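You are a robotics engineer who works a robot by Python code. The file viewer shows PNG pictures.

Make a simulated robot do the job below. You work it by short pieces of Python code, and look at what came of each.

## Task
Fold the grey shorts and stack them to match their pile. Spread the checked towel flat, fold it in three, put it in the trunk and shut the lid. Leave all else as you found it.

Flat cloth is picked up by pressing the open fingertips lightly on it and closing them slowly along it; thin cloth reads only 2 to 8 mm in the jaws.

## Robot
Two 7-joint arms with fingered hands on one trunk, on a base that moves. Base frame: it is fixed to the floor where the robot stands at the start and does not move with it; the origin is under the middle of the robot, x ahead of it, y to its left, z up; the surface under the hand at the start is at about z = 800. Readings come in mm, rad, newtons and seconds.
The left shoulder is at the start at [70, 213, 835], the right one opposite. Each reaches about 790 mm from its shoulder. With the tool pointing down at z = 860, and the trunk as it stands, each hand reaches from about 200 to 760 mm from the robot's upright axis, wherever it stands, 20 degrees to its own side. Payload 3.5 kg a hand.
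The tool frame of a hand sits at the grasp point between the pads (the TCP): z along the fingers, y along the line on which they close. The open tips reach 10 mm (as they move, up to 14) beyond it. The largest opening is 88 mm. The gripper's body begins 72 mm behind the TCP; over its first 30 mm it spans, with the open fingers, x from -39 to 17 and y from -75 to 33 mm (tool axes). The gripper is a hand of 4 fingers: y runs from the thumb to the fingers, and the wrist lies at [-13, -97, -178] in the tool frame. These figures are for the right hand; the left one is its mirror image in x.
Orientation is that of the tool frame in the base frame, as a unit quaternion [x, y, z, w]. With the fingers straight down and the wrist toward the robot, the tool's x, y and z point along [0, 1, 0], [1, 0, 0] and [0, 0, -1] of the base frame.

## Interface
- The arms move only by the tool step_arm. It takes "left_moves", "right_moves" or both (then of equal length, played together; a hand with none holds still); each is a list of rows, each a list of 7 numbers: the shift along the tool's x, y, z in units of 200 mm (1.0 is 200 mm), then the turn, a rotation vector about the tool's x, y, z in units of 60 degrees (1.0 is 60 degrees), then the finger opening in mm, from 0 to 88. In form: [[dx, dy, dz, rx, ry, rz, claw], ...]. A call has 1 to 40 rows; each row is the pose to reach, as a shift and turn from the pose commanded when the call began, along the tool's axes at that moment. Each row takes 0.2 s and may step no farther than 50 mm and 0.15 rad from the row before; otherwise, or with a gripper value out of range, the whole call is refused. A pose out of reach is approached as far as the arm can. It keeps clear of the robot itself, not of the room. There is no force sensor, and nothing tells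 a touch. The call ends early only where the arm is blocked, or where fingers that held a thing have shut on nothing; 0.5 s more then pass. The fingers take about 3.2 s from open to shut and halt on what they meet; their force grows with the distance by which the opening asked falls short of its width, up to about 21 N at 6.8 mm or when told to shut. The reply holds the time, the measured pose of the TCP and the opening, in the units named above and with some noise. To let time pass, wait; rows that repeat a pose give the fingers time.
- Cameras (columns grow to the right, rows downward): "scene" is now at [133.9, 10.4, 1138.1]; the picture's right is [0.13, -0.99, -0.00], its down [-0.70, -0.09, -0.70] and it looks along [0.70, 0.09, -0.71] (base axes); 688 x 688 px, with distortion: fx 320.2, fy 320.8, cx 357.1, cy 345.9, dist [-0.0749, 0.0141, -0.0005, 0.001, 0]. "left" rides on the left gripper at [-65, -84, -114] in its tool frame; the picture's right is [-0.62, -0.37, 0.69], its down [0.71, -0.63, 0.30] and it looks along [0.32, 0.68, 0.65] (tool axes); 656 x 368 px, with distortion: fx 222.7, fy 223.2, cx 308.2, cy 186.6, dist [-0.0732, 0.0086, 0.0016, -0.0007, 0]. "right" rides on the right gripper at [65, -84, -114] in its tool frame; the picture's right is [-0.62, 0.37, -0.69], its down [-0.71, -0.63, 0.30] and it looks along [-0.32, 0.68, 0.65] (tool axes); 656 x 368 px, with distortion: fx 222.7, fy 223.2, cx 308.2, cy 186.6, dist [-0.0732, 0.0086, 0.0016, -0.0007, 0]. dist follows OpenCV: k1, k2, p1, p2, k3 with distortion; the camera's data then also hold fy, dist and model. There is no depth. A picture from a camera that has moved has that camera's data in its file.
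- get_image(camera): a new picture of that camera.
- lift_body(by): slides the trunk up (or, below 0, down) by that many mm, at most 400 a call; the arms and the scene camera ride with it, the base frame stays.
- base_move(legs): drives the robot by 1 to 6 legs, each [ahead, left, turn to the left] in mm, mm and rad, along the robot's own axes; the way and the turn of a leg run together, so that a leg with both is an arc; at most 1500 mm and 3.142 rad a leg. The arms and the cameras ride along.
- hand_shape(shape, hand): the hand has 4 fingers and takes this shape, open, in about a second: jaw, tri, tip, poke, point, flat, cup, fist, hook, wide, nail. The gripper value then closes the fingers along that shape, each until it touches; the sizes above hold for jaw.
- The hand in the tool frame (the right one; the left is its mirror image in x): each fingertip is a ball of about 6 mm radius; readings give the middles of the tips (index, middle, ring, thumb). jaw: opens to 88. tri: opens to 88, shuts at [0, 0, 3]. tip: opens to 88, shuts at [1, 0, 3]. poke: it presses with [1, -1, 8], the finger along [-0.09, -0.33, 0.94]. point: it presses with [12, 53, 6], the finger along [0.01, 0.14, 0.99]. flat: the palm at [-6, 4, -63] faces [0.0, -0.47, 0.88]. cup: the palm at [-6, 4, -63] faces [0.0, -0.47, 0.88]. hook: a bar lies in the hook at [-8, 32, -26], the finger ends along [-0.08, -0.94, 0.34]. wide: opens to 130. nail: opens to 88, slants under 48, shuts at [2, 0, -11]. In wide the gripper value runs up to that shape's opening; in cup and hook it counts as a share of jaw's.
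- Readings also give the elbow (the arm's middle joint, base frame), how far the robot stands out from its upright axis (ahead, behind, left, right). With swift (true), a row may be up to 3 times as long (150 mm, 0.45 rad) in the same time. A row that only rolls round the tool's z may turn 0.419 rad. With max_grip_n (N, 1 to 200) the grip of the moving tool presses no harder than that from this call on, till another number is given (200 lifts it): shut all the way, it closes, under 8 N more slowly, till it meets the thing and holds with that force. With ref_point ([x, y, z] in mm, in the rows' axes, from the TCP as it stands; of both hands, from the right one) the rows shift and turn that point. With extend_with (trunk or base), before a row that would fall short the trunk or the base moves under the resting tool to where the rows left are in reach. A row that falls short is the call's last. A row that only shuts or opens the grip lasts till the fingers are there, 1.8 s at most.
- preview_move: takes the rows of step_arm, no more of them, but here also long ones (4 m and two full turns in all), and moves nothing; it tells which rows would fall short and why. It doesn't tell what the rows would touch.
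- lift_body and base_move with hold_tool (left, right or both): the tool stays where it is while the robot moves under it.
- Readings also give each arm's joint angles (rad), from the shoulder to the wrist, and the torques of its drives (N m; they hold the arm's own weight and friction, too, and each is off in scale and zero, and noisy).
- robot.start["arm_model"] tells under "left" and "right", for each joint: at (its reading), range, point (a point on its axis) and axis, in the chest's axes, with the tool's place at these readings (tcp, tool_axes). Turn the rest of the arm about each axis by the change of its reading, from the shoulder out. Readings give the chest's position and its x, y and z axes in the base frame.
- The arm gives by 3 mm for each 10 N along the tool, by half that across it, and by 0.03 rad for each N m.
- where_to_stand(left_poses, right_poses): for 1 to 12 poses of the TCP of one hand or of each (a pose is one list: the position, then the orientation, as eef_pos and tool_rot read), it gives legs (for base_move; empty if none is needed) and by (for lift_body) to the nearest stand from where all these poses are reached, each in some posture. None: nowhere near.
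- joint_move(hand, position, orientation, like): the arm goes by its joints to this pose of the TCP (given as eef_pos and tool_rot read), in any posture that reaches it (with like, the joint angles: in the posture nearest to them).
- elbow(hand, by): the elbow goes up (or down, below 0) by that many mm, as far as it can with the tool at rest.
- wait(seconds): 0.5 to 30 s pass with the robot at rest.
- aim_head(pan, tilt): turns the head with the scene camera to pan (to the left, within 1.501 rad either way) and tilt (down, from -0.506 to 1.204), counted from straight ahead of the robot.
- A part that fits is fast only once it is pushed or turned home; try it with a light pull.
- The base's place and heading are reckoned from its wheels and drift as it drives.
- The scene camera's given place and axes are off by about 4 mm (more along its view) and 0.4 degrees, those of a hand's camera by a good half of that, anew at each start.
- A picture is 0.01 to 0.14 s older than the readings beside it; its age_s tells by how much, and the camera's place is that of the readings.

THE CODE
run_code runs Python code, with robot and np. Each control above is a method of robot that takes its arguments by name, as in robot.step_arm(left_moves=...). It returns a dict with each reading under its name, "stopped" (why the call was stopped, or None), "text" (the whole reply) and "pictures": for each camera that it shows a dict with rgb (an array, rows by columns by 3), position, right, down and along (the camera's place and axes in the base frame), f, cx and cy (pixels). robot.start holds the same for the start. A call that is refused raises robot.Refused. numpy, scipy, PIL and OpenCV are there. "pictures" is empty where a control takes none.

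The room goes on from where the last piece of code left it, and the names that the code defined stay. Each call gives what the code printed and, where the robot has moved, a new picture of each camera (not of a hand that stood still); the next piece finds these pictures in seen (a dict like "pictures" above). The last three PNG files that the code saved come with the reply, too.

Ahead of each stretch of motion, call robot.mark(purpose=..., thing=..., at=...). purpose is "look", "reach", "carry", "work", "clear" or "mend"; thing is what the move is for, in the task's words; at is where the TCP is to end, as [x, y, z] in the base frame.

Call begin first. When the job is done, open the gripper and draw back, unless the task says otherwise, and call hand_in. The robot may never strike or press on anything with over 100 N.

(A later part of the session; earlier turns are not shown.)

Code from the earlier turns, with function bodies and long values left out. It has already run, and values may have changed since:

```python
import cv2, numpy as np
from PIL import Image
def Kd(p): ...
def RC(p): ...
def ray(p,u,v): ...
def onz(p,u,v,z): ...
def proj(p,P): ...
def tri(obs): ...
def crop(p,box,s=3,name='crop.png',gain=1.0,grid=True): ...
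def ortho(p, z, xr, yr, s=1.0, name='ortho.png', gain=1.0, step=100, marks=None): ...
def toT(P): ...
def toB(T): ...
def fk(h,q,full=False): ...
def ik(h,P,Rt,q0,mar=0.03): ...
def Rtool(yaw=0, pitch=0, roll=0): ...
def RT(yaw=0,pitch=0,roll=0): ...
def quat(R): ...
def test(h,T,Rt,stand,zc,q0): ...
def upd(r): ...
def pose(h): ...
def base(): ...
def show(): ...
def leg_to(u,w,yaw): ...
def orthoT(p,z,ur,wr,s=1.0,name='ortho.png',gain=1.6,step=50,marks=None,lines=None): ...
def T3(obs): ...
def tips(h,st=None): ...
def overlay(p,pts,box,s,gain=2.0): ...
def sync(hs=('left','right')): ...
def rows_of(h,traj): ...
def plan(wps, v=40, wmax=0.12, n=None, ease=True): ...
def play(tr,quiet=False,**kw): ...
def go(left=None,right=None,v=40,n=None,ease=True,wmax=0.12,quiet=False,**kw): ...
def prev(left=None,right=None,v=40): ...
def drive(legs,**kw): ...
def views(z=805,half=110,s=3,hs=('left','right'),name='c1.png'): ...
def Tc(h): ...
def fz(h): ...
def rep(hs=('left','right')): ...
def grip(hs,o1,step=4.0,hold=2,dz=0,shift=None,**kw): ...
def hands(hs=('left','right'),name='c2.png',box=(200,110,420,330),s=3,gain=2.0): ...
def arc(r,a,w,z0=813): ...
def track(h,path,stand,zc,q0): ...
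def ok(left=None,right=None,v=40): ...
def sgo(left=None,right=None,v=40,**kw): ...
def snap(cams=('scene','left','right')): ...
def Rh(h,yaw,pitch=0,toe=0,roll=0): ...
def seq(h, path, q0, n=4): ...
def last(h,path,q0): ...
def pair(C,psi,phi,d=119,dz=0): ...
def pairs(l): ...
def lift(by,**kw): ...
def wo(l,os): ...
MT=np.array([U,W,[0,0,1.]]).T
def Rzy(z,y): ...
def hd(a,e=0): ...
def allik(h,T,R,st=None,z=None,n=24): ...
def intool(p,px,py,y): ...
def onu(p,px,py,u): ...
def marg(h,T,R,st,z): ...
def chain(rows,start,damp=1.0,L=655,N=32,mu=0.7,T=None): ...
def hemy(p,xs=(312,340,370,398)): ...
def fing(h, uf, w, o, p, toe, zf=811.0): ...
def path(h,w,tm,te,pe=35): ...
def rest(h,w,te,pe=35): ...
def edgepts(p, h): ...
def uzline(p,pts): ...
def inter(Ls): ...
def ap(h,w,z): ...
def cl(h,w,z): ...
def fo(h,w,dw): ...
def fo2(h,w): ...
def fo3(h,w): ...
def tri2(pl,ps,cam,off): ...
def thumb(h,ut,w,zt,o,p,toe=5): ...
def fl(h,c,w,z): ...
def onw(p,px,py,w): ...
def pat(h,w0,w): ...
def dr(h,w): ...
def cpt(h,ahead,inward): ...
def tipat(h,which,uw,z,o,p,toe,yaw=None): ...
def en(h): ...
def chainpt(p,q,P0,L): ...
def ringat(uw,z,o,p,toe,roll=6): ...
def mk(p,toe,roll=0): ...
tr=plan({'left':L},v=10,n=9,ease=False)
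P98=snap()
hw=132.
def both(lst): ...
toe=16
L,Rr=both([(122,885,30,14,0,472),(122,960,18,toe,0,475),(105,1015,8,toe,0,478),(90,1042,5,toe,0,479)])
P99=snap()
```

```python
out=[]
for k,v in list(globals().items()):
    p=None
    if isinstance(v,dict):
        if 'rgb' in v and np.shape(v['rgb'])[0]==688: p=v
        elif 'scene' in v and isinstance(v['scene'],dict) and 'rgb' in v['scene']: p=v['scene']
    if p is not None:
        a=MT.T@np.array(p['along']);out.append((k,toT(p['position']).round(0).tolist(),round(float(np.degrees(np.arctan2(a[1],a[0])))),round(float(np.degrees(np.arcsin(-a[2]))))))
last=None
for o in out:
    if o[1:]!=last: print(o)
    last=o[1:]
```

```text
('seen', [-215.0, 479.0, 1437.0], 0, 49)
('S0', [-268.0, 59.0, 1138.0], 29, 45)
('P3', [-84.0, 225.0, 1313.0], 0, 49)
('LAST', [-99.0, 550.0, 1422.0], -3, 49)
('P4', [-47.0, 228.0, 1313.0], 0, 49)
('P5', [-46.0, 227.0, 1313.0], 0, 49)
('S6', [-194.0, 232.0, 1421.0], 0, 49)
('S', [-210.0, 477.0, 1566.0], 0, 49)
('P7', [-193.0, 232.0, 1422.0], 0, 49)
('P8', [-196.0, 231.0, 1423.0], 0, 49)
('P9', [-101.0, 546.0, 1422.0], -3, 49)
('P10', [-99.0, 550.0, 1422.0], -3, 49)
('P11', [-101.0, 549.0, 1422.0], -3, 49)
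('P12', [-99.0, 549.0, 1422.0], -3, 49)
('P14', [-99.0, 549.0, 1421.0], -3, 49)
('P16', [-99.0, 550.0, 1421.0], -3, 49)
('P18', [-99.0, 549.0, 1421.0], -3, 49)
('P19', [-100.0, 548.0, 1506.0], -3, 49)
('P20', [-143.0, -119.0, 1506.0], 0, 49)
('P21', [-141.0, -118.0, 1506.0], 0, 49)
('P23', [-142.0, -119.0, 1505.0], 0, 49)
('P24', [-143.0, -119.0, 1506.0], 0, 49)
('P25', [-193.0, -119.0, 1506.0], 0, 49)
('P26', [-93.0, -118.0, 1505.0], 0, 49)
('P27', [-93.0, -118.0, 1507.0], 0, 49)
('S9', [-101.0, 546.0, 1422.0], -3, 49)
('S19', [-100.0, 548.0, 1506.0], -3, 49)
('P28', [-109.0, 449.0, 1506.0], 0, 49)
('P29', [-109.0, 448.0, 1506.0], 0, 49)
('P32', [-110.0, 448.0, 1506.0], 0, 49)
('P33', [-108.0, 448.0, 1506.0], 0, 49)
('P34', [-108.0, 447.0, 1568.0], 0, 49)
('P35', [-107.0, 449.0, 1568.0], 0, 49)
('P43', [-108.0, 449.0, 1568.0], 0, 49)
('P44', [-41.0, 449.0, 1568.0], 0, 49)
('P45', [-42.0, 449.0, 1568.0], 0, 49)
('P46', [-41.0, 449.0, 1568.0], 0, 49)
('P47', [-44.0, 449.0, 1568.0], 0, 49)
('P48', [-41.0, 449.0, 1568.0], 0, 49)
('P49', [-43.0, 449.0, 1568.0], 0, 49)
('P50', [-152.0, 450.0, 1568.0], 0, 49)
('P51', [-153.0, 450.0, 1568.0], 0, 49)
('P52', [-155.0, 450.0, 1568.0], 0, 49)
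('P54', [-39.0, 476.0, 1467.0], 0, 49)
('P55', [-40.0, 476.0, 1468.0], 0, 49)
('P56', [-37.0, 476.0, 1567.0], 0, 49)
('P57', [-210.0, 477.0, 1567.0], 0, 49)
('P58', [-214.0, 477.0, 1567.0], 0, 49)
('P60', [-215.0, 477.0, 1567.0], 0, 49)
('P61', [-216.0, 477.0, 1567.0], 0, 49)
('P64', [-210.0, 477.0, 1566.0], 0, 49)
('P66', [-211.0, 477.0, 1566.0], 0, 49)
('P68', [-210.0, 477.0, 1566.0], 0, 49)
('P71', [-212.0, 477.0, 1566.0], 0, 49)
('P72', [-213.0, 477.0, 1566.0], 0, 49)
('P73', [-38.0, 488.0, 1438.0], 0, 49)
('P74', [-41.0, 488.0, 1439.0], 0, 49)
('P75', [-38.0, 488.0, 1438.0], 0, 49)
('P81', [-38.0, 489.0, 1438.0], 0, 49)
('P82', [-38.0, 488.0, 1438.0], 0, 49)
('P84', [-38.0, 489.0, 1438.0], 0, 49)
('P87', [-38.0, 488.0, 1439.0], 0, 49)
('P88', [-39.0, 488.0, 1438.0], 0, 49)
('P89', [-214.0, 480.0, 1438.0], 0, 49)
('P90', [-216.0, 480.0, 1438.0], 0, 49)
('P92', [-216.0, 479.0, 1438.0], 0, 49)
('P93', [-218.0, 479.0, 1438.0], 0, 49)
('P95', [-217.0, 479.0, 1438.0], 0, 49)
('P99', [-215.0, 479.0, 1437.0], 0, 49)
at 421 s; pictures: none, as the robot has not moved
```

```python
robot.mark(purpose='carry',thing='checked towel',at=list(toB([90,611,1177])))
r=lift(135);print(r['text'][:200]);show()
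robot.mark(purpose='look',thing='way to the trunk',at=list(toB([90,611,1177])))
upd(robot.aim_head(pan=1.1,tilt=0.85))
P100=snap(('scene',))
Image.fromarray(np.clip(P100['scene']['rgb']*1.4,0,255).astype(np.uint8)).resize((1032,1032),Image.BICUBIC).save('a.png')
orthoT(P100['scene'],0,(-1000,600),(400,2000),0.6,'c.png',step=200);
```

```text
t: 422.9
left_eef_pos: [669.1, 394.3, 1176.5]
left_tool_rot: [0.896, 0.443, 0.02, 0.04]
left_opening: 4.2
left_shape: jaw
left_fingertips: [[-5.5, 8.1, 2.1], [8.7, 7.3, 1.1], [22.6, 3.7, 1.5], [1.3, -
t 422.9 base T [-349.62  478.96] yaw -0.2 chest z 1275.0
  left [  89.86  611.78 1176.5 ] open 4.2 elbow [ -84.84  888.87 1383.1 ] q [ 2.08  0.82  1.61  2.36  1.4   0.18 -0.28]
  right [  89.71  348.14 1176.4 ] open 5.9 elbow [ -98.62   71.23 1405.9 ] q [ 2.21  0.81  1.43  2.36  1.28  0.16 -0.27]
at 425 s; pictures: scene, right, left, a.png, c.png
```

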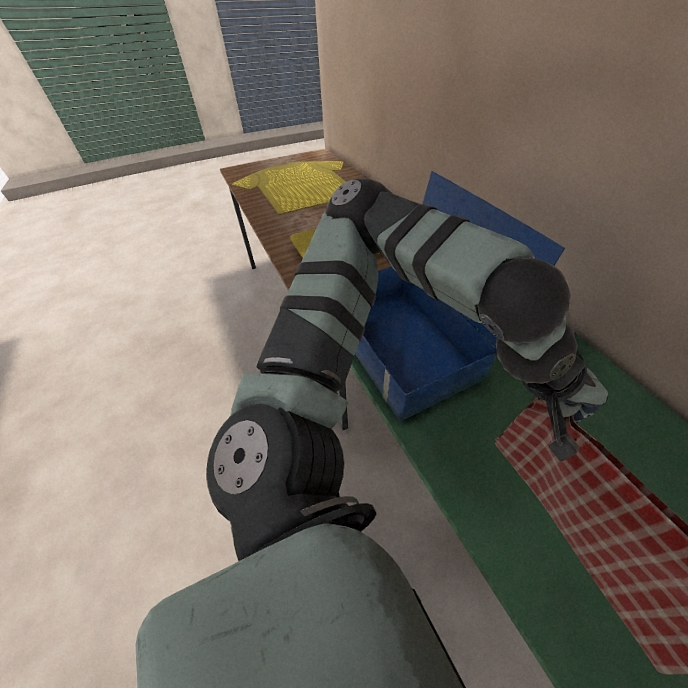

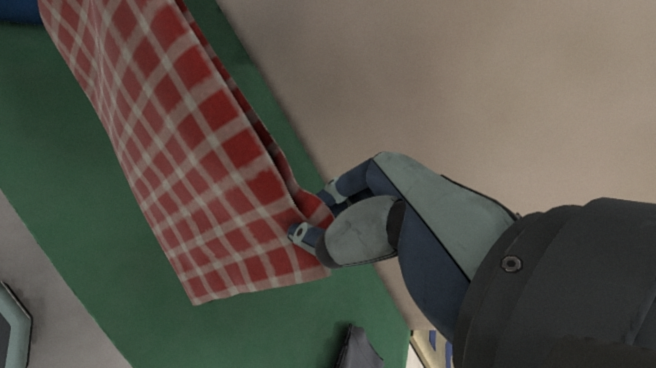

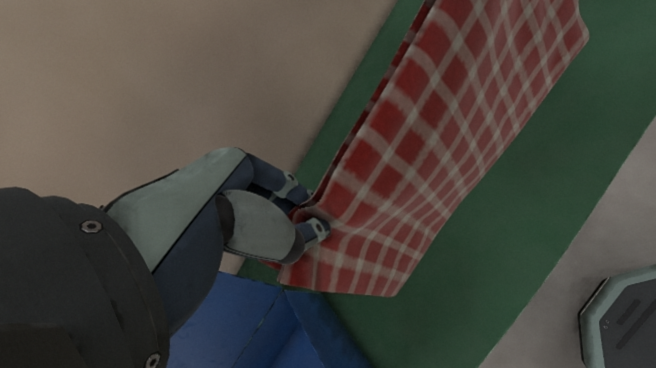

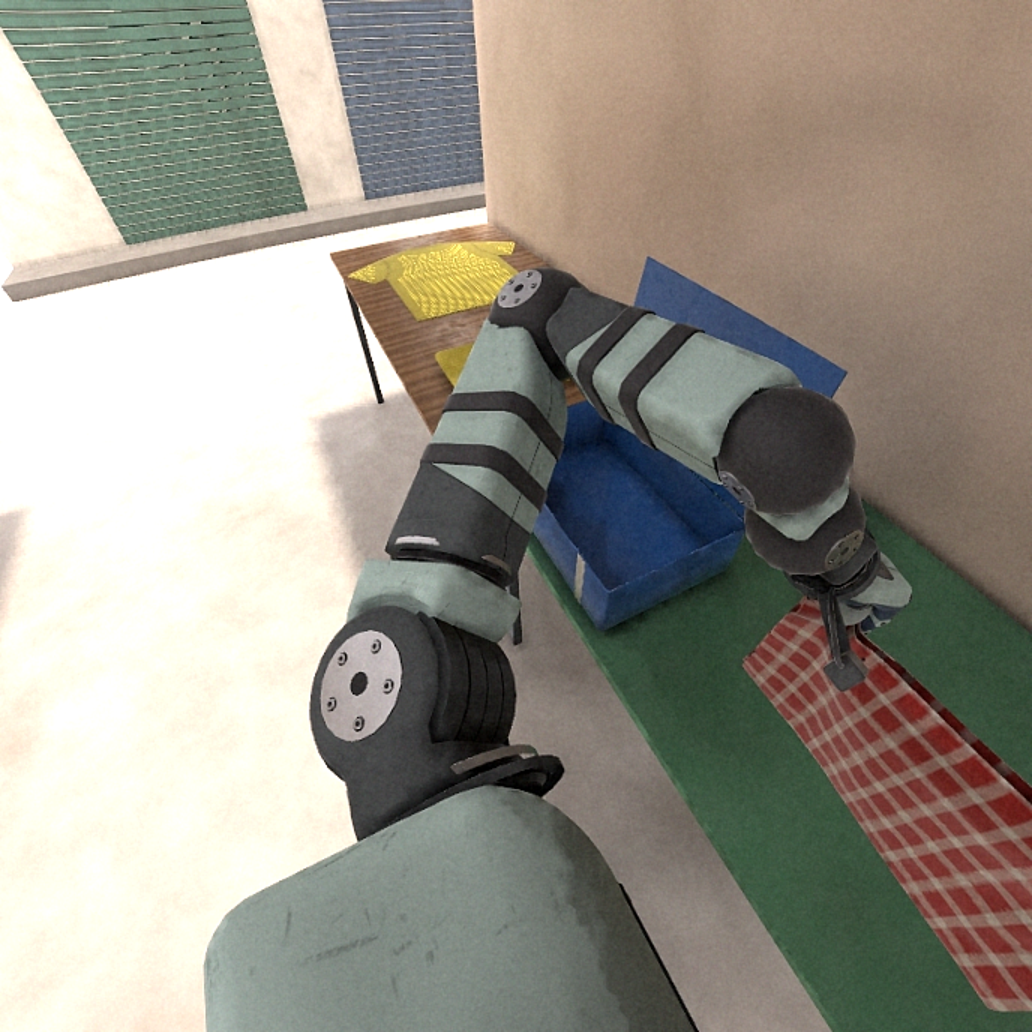

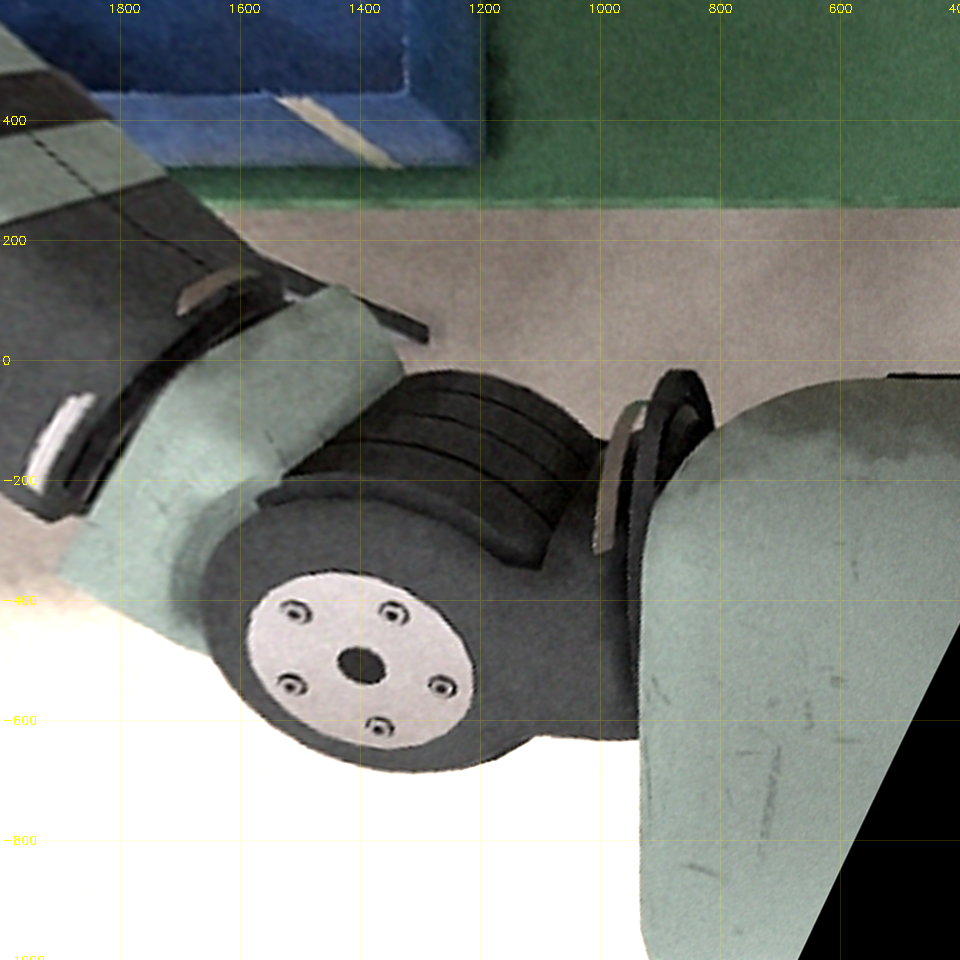

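```python
robot.mark(purpose='carry',thing='checked towel',at=list(toB([65,1231,1177])))
r=drive([leg_to(-373,1099,0)]);print(r['stopped'])
upd(robot.aim_head(pan=0,tilt=0.85))
P101=snap()
Image.fromarray(np.clip(P101['scene']['rgb']*1.5,0,255).astype(np.uint8)).resize((1032,1032),Image.BICUBIC).save('a.png')
Image.fromarray(np.clip(np.vstack([P101['left']['rgb'],P101['right']['rgb']])*2.0,0,255).astype(np.uint8)).resize((984,1104),Image.BICUBIC).save('b.png')
orthoT(P101['scene'],930,(-60,450),(800,1400),1.7,'c.png',gain=2.2);
```

```text
t 428.6 base T [-370.15 1089.81] yaw -0.1 chest z 1275.1
  left [  67.59 1222.69 1177.  ] open 4.2 elbow [-106.31 1501.28 1384.1 ] q [ 2.08  0.82  1.61  2.35  1.4   0.18 -0.28]
  right [  67.16  958.95 1176.2 ] open 5.9 elbow [-121.42  684.3  1406.1 ] q [ 2.21  0.81  1.43  2.36  1.28  0.16 -0.28]
None
at 430 s; pictures: scene, right, left, a.png, b.png, c.png
```

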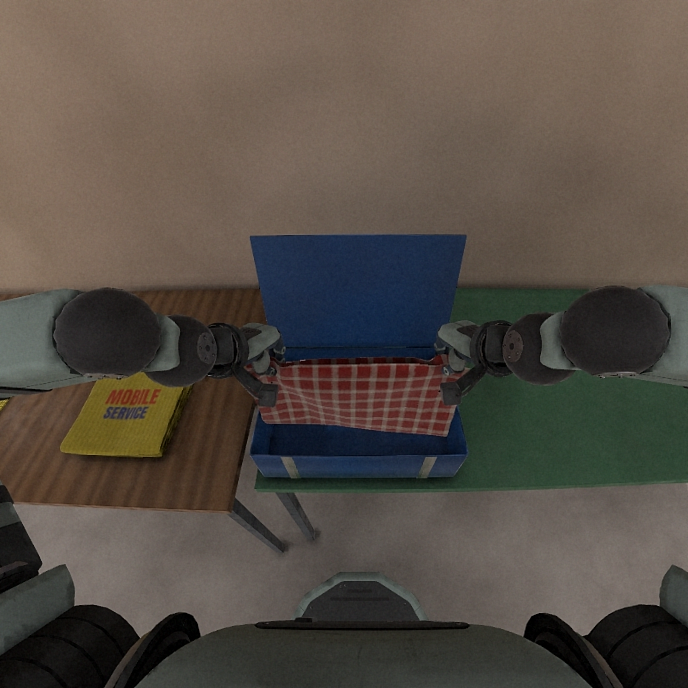

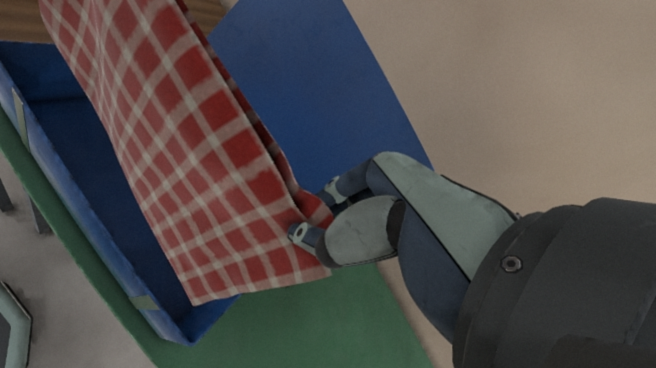

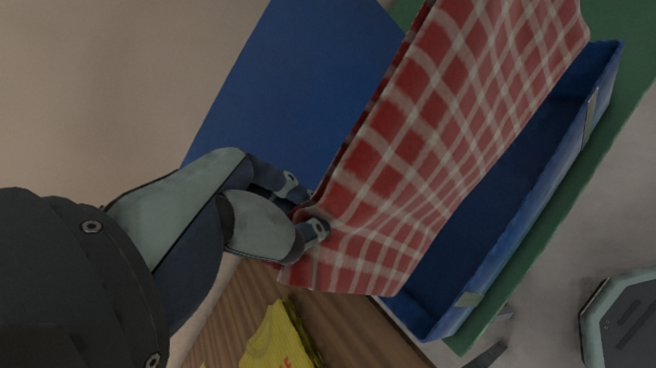

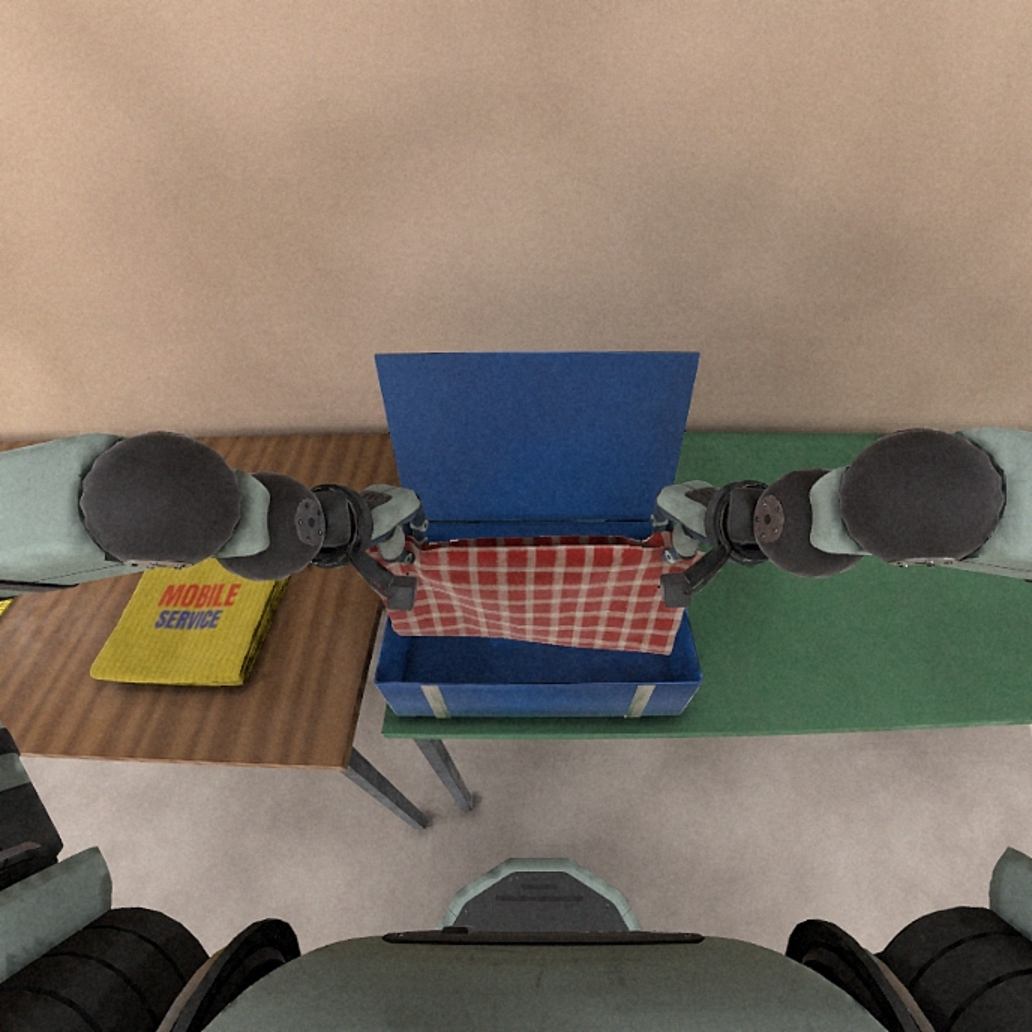

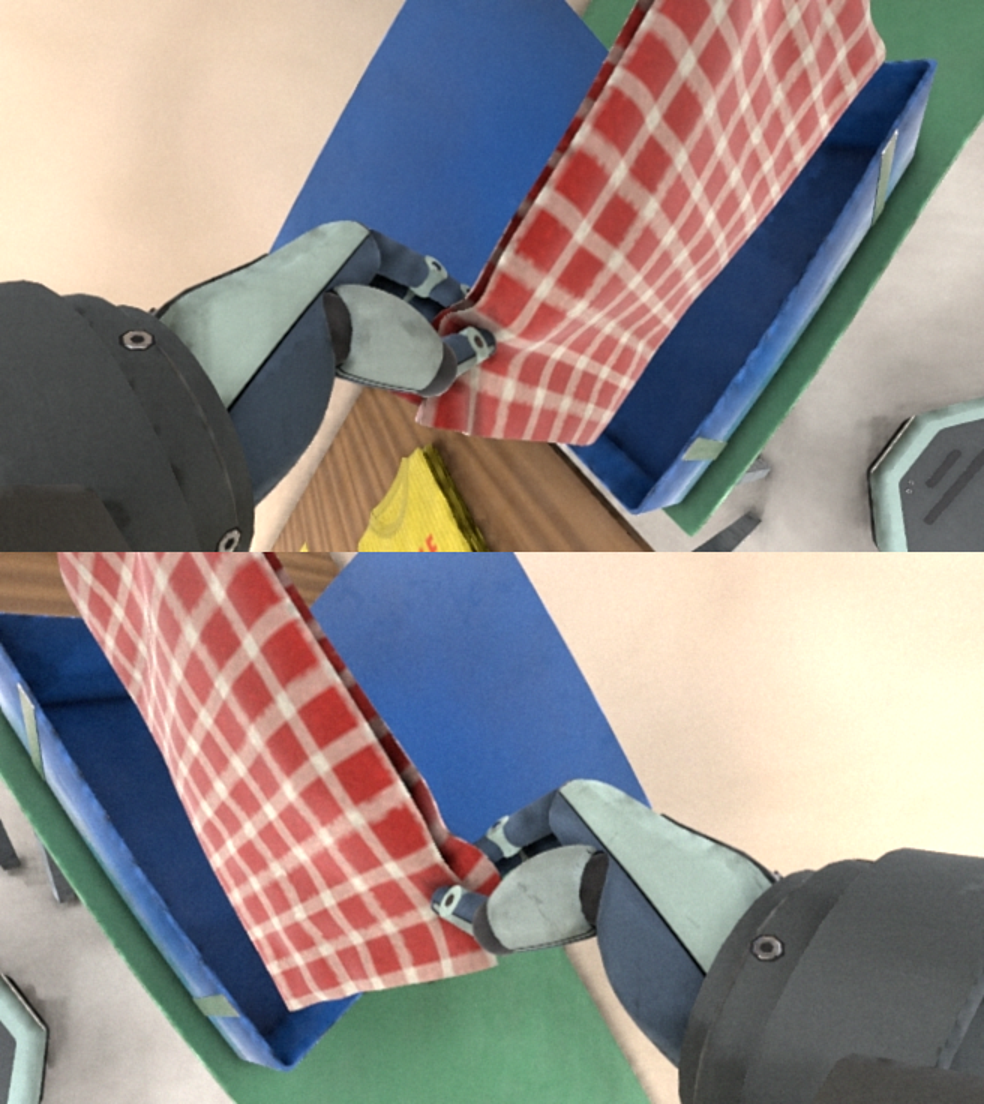

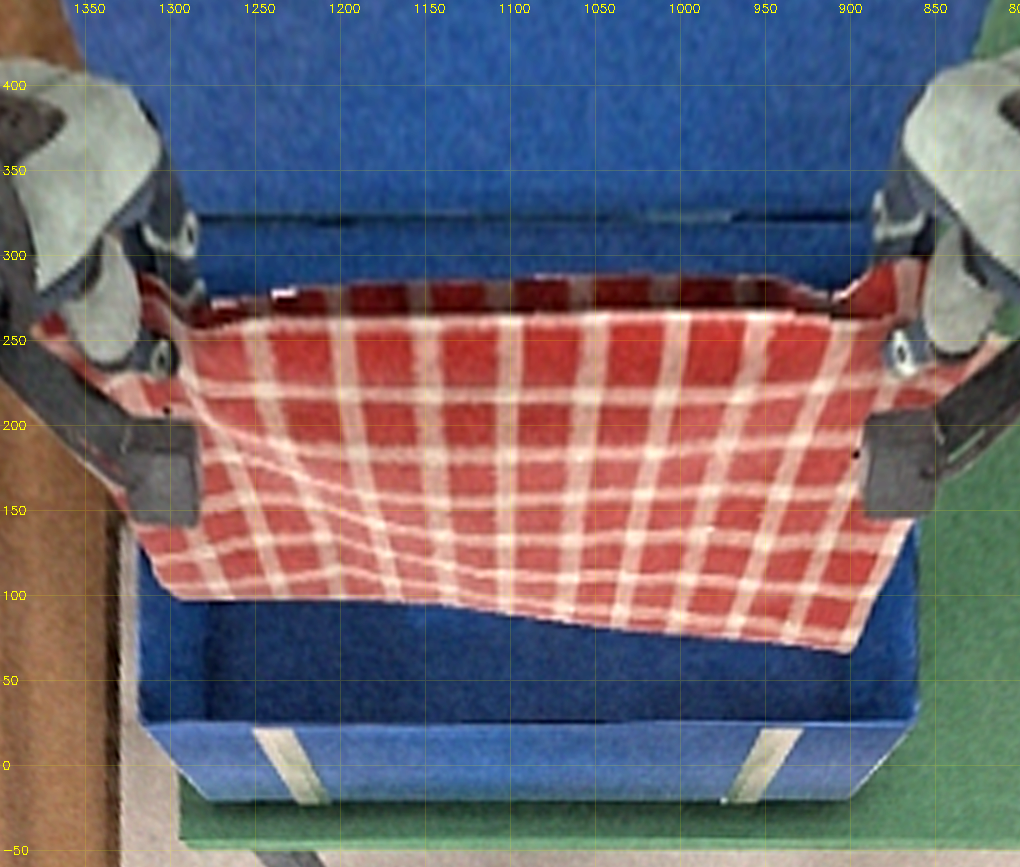

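```python
S=P101['scene'];pL=P101['left'];pR=P101['right']
crop(S,(235,220,485,490),3.8,'a.png',2.0)
crop(pL,(380,0,656,368),2.9,'b.png',2.2)
crop(pR,(0,0,276,368),2.9,'c.png',2.2)
def tri2(obs):
    A=np.zeros((3,3));b=np.zeros(3);L=[]
    for p,px,py in obs:
        d=ray(p,px,py); d=np.array(d[-1] if isinstance(d,tuple) else d).ravel();d=d/np.linalg.norm(d);c=np.array(p['position'])
        M=np.eye(3)-np.outer(d,d);A+=M;b+=M@c;L.append((M,c))
    X=np.linalg.solve(A,b);return toT(X).round(1),[round(float(np.linalg.norm(M@(X-c))),1) for M,c in L]
print('FR',tri2([(pL,622.7,40.7),(pR,190.7,344.7)]),tri2([(pL,622.7,40.7),(pR,190.7,344.7),(S,468,454)]))
print('FL',tri2([(pL,424.7,340.7),(S,251.3,455.3)]))
print('BRt',tri2([(pL,590,36),(pR,194,305),(S,447,436)]))
print('BLt',tri2([(pL,396,296),(S,265,423)]))
```

```text
FR (array([ 30.2, 875.4, 945.9]), [1.2, 1.2]) (array([ 31.1, 863.6, 929.2]), [4.4, 5.7, 6.0])
FL (array([  48. , 1334.6,  869.8]), [1.0, 1.0])
BRt (array([  40.6,  921. , 1001.2]), [5.1, 4.4, 7.3])
BLt (array([ 104.2, 1301.2,  918.3]), [0.2, 0.2])
at 430 s; pictures: a.png, b.png, c.png
```

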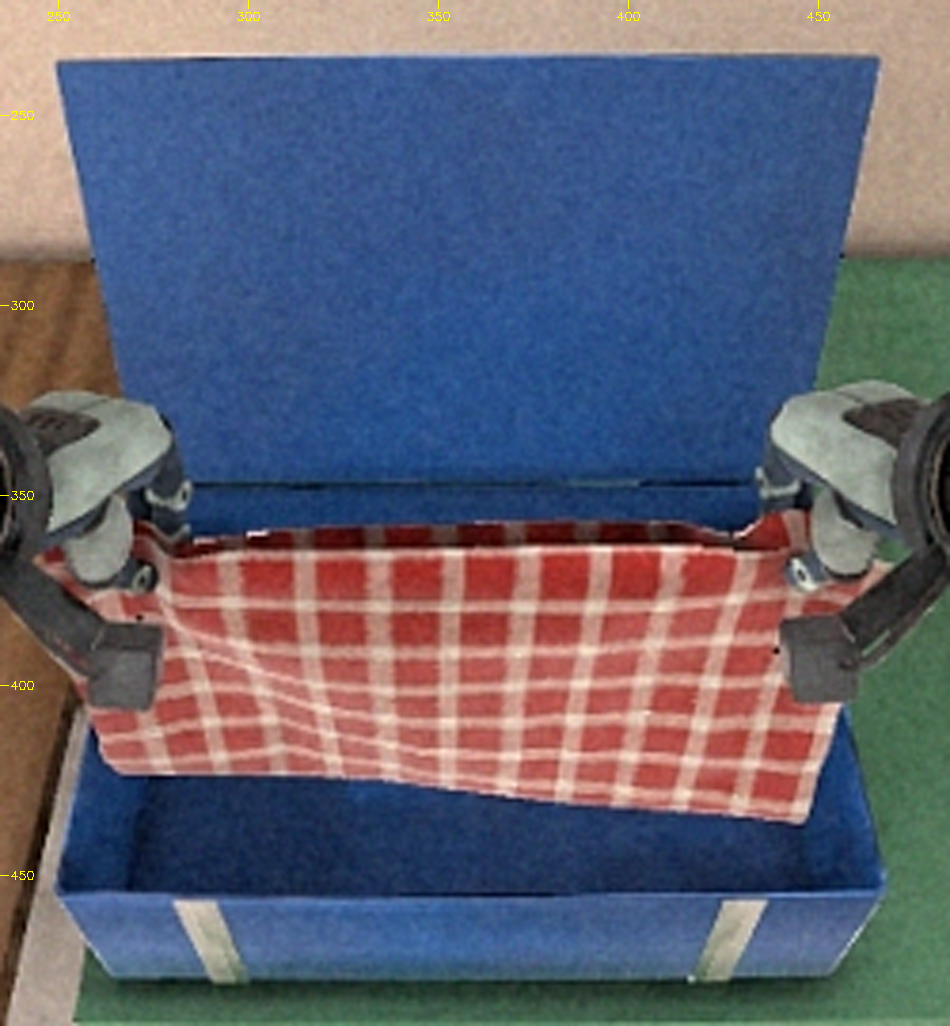

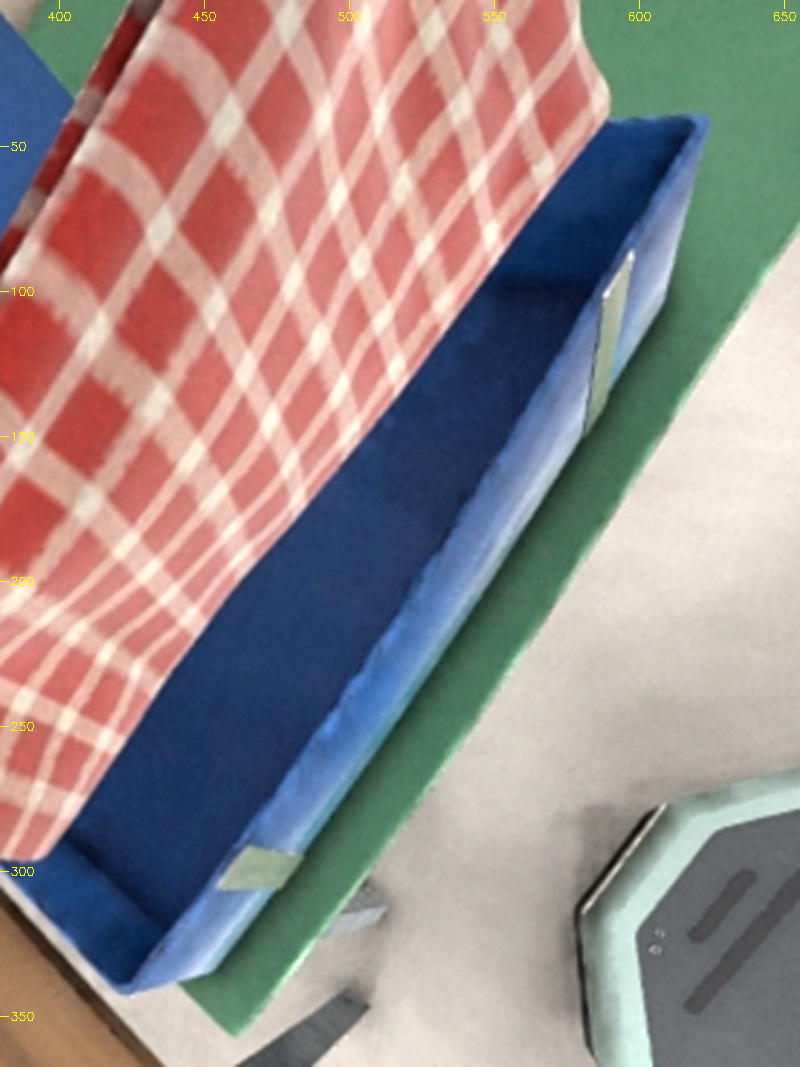

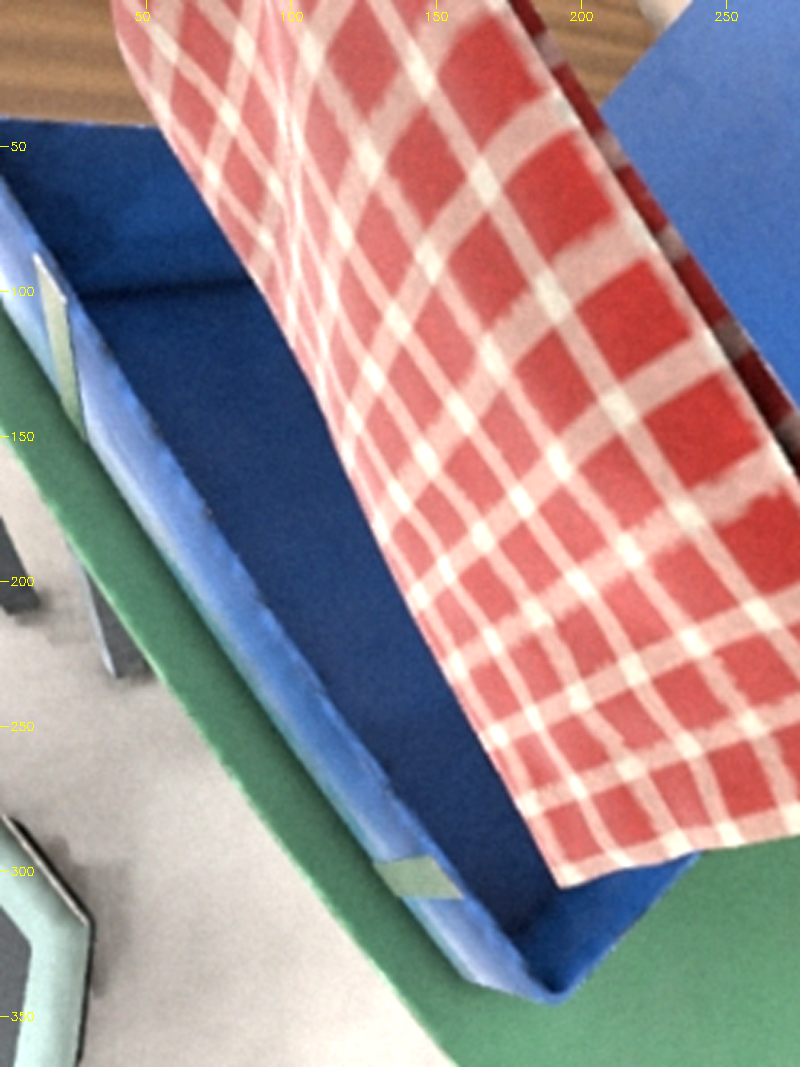

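```python
bl=toT(onz(S,263.5,477.5,800));br=toT(onz(S,453.5,476.5,800));print('scene bottom',bl,br)
print('scene top at that u',onu(S,250,454.5,bl[0]),onu(S,467.5,453.5,br[0]))
print('left cam bottom',toT(onz(pL,452,334,803)),toT(onz(pL,610,100,803)))
print('right cam bottom',toT(onz(pR,163,337,803)))
print('strap R top',tri2([(pL,597,88),(pR,155,302)]),'strap L top',tri2([(pL,461,299),(pR,17,95)]))
print('strap R bot',tri2([(pL,584,144),(pR,133,303)]),'strap L bot',tri2([(pL,480,300),(pR,25,143)]))
print('scene strap tops',[toT(onz(S,x,456.7,930)).round(0) for x in (286,431)])
for z in (925,935,945):
    print(z,'FL',toT(onz(pL,424,341,z)).round(0),'FR',toT(onz(pL,623,40,z)).round(0),toT(onz(pR,191,345,z)).round(0),'hinge',toT(onz(S,350,347,z)).round(0))
print('towel bottom', toT(onz(pL,396,296,975)),toT(onz(pR,194,305,975)),tri2([(pL,590,36),(pR,194,305)]))
print('lid top',[onu(S,x,235.5,u).round(0) for x in (250,466) for u in (372,382,392)])
```

```text
scene bottom [  21.32 1316.7   800.  ] [ 23.26 861.12 800.  ]
scene top at that u [  21.32 1312.89  938.97] [ 23.26 864.49 938.24]
left cam bottom [  36.66 1315.43  803.  ] [ 34.77 855.78 803.  ]
right cam bottom [ 33.32 869.43 803.  ]
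strap R top (array([ 25.2, 948. , 956.9]), [0.9, 0.9]) strap L top (array([  26.7, 1237.1,  945.4]), [1.3, 1.3])
strap R bot (array([ 28.5, 948.5, 823. ]), [2.2, 2.2]) strap L bot (array([  27.1, 1236.3,  833.2]), [2.4, 2.4])
scene strap tops [array([  21., 1240.,  930.]), array([ 21., 939., 930.])]
925 FL [  37. 1317.  925.] FR [ 36. 855. 925.] [ 33. 867. 925.] hinge [ 326. 1111.  925.]
935 FL [  35. 1313.  935.] FR [ 34. 864. 935.] [ 31. 871. 935.] hinge [ 317. 1111.  935.]
945 FL [  33. 1310.  945.] FR [ 32. 873. 945.] [ 29. 875. 945.] hinge [ 309. 1110.  945.]
towel bottom [  81.86 1283.68  975.  ] [ 50.47 918.06 975.  ] (array([  41. ,  927.4, 1011.9]), [1.2, 1.2])
lid top [array([ 372., 1317., 1229.]), array([ 382., 1320., 1223.]), array([ 392., 1324., 1217.]), array([ 372.,  863., 1228.]), array([ 382.,  859., 1222.]), array([ 392.,  856., 1217.])]
at 430 s; pictures: none, as the robot has not moved
```

```python
def both2(lst):
    # (u,z,pitch,toe,open,wc,skew): skew = left u minus centre u
    L=[];Rr=[]
    for u,z,p,toe,o,c,sk in lst:
        h=np.sqrt(hw**2-sk**2);yw=-np.degrees(np.arctan2(sk,h))
        L.append(([u+sk,c+h,z],Rh('left',yw,p,toe),o));Rr.append(([u-sk,c-h,z],Rh('right',yw,p,toe),o))
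    return L,Rr
D=[(72,1130,4,16,0,1089,-8),(68,1080,3,16,0,1088,-12),(59,1024,2,16,0,1087,-12)]
Ly=[(64,1004,1,16,0,1087,-12),(87,985,0,15,0,1087,-10),(160,912,-3,12,0,1087,-5),(225,848,-6,10,0,1087,0),(247,826,-8,10,0,1087,0)]
Rl=[(257,828,-6,10,22,1087,0),(255,870,-2,10,26,1087,0),(240,980,5,12,26,1087,0)]
print(ok(*both2(D+Ly+Rl),v=25))
robot.mark(purpose='carry',thing='checked towel',at=list(toB([247,1219,826])))
sgo(*both2(D),v=20)
P102=snap()
crop(P102['scene'],(235,300,485,490),4,'a.png',2.0)
Image.fromarray(np.clip(np.vstack([P102['left']['rgb'],P102['right']['rgb']])*2.0,0,255).astype(np.uint8)).resize((984,1104),Image.BICUBIC).save('b.png')
```

```text
True
left T [  46.96 1220.49 1023.3 ] err [-0.04  2.04 -0.7 ] rot 0.002 open 4.2 elb z 1352.0
right T [  70.4   957.53 1024.1 ] err [-0.6   1.99  0.1 ] rot 0.004 open 5.9 elb z 1326.0
at 433 s; pictures: scene, right, left, a.png, b.png
```

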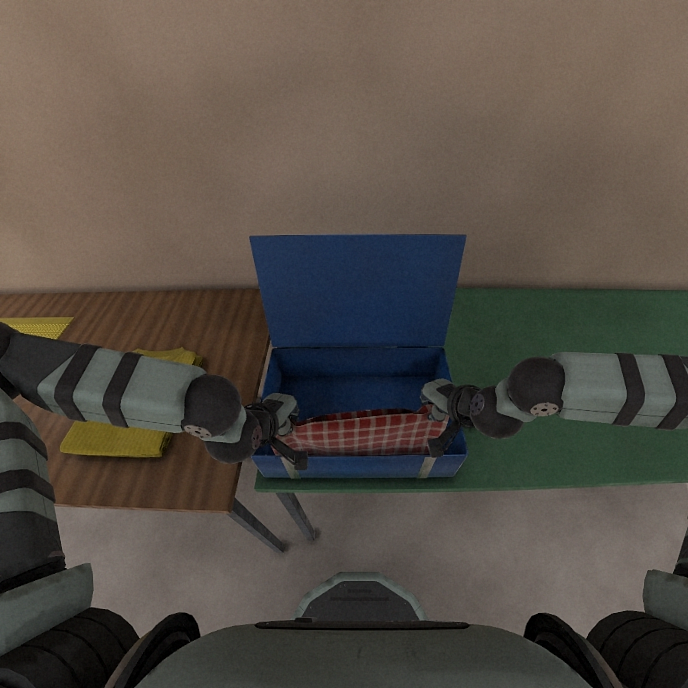

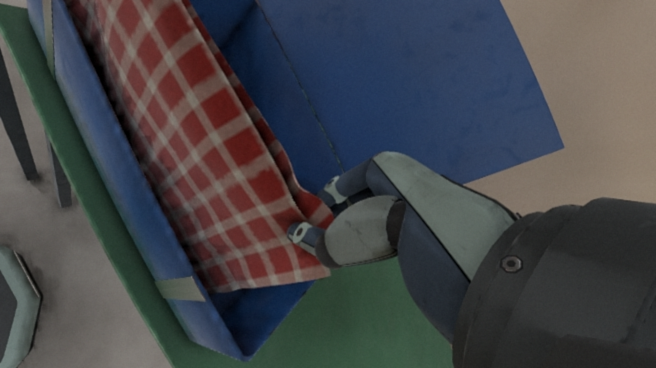

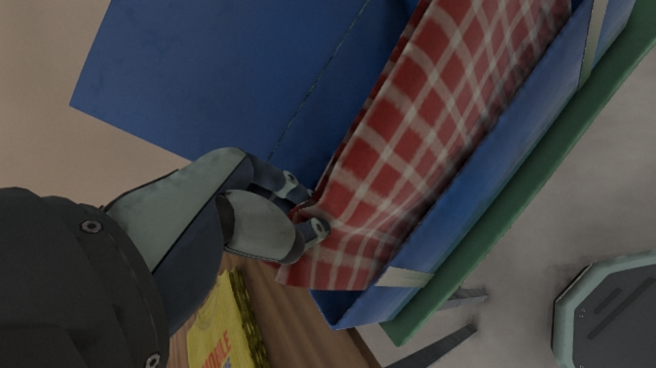

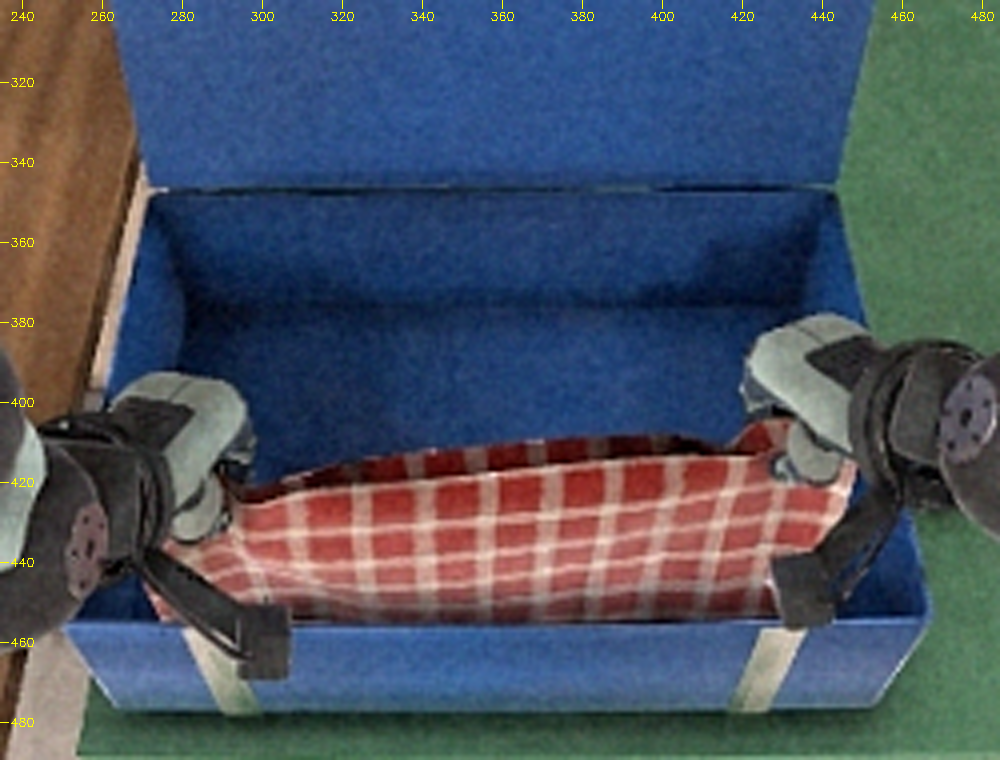

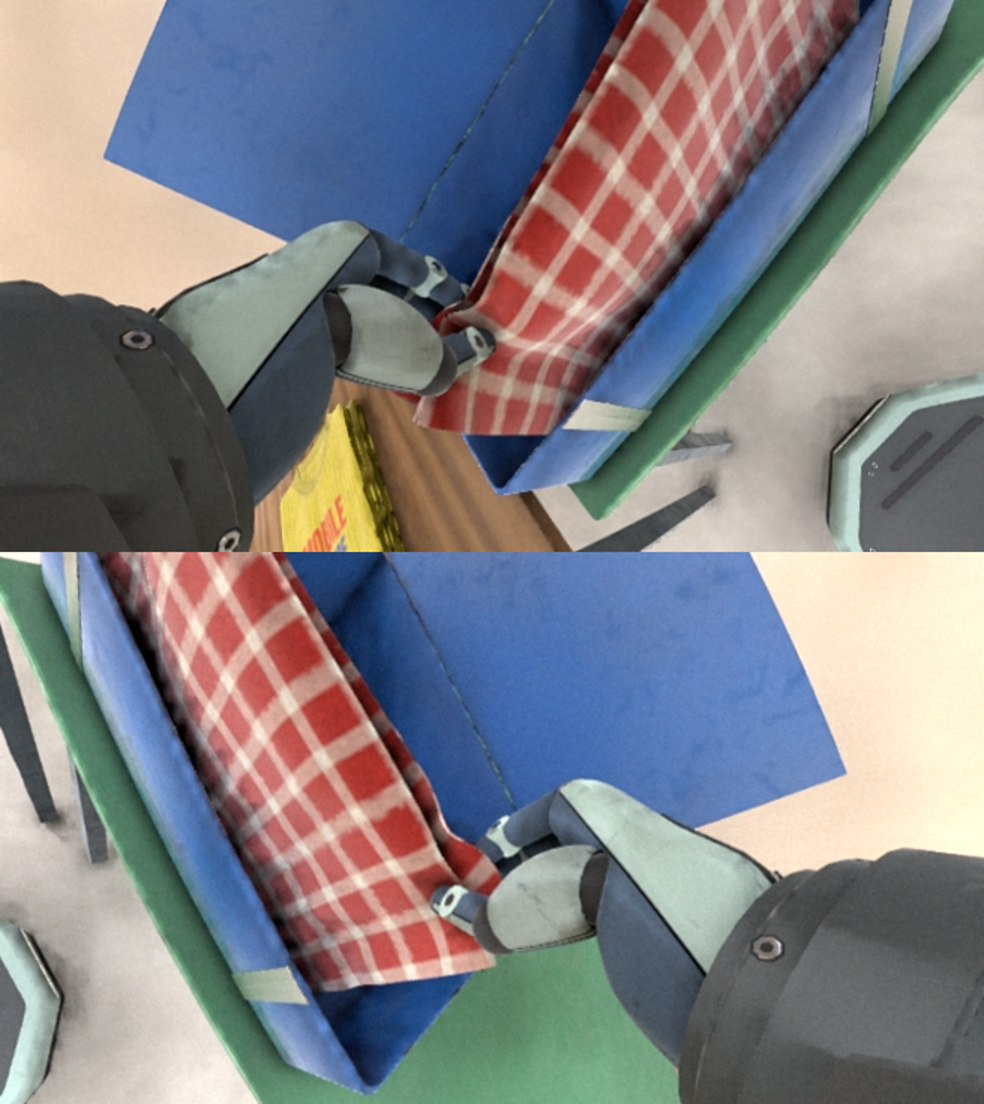

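```python
S=P102['scene'];pL=P102['left'];pR=P102['right']
for z in (935,940,945):
    print(z,'L',toT(onz(pL,270,158,z)).round(0),toT(onz(pL,366,2,z)).round(0),'R',toT(onz(pR,258,3,z)).round(0),toT(onz(pR,341,168,z)).round(0),'S',toT(onz(S,272,347.5,z)).round(0),toT(onz(S,443,347,z)).round(0))
    print('   front',toT(onz(pL,333,329,z)).round(0),toT(onz(pR,246,361,z)).round(0))
print('floor far',[toT(onz(S,350,376,z)).round(0) for z in (803,808)])
print('lid TL',tri2([(pL,70,105),(S,250,236)]),'TR',tri2([(pR,564,147.5),(S,466,235)]))
print(onw(pL,70,105,1315),onw(pR,564,147.5,865))
```

```text
935 L [ 332. 1247.  935.] [339. 917. 935.] R [ 330. 1315.  935.] [322. 970. 935.] S [ 316. 1317.  935.] [317. 864. 935.]
   front [  34. 1315.  935.] [ 31. 870. 935.]
940 L [ 323. 1245.  940.] [329. 923. 940.] R [ 321. 1307.  940.] [314. 970. 940.] S [ 312. 1315.  940.] [313. 865. 940.]
   front [  32. 1311.  940.] [ 30. 873. 940.]
945 L [ 313. 1243.  945.] [319. 930. 945.] R [ 312. 1299.  945.] [305. 971. 945.] S [ 307. 1314.  945.] [308. 867. 945.]
   front [  29. 1308.  945.] [ 28. 876. 945.]
floor far [array([ 319., 1112.,  803.]), array([ 315., 1112.,  808.])]
lid TL (array([ 369. , 1314.1, 1229.2]), [1.2, 1.2]) TR (array([ 377.3,  862.6, 1226. ]), [1.5, 1.5])
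[ 375.4  1315.   1230.55] [ 374.49  865.   1225.08]
at 433 s; pictures: none, as the robot has not moved
```

```python
sgo(*both2(Ly[:3]+[(232,842,-6,10,0,1087,0)]),v=17)
P103=snap()
crop(P103['scene'],(235,300,485,490),4,'a.png',2.0)
Image.fromarray(np.clip(np.vstack([P103['left']['rgb'],P103['right']['rgb']])*2.0,0,255).astype(np.uint8)).resize((984,1104),Image.BICUBIC).save('b.png')
orthoT(P103['scene'],812,(0,380),(840,1340),2,'c.png',gain=2.2);
rep()
```

```text
left T [ 231.94 1220.36  842.1 ] err [-0.06  1.36  0.1 ] rot 0.004 open 4.2 elb z 1221.0
right T [232.14 956.11 842.6 ] err [0.14 1.11 0.6 ] rot 0.006 open 5.9 elb z 1214.1
left cmd z 842.0 z 842.1 dz 0.1 tq [15.76  0.75  4.16 -1.38 -0.51  0.49  0.03] open 4.2 tipz [ 2.1  1.1  1.5 -0.4]
right cmd z 842.0 z 842.6 dz 0.6 tq [15.39  0.66  4.78 -0.09 -0.7   0.4  -0.06] open 5.9 tipz [ 3.4  3.3  1.4 -0.4]
at 438 s; pictures: scene, right, left, a.png, b.png, c.png
```

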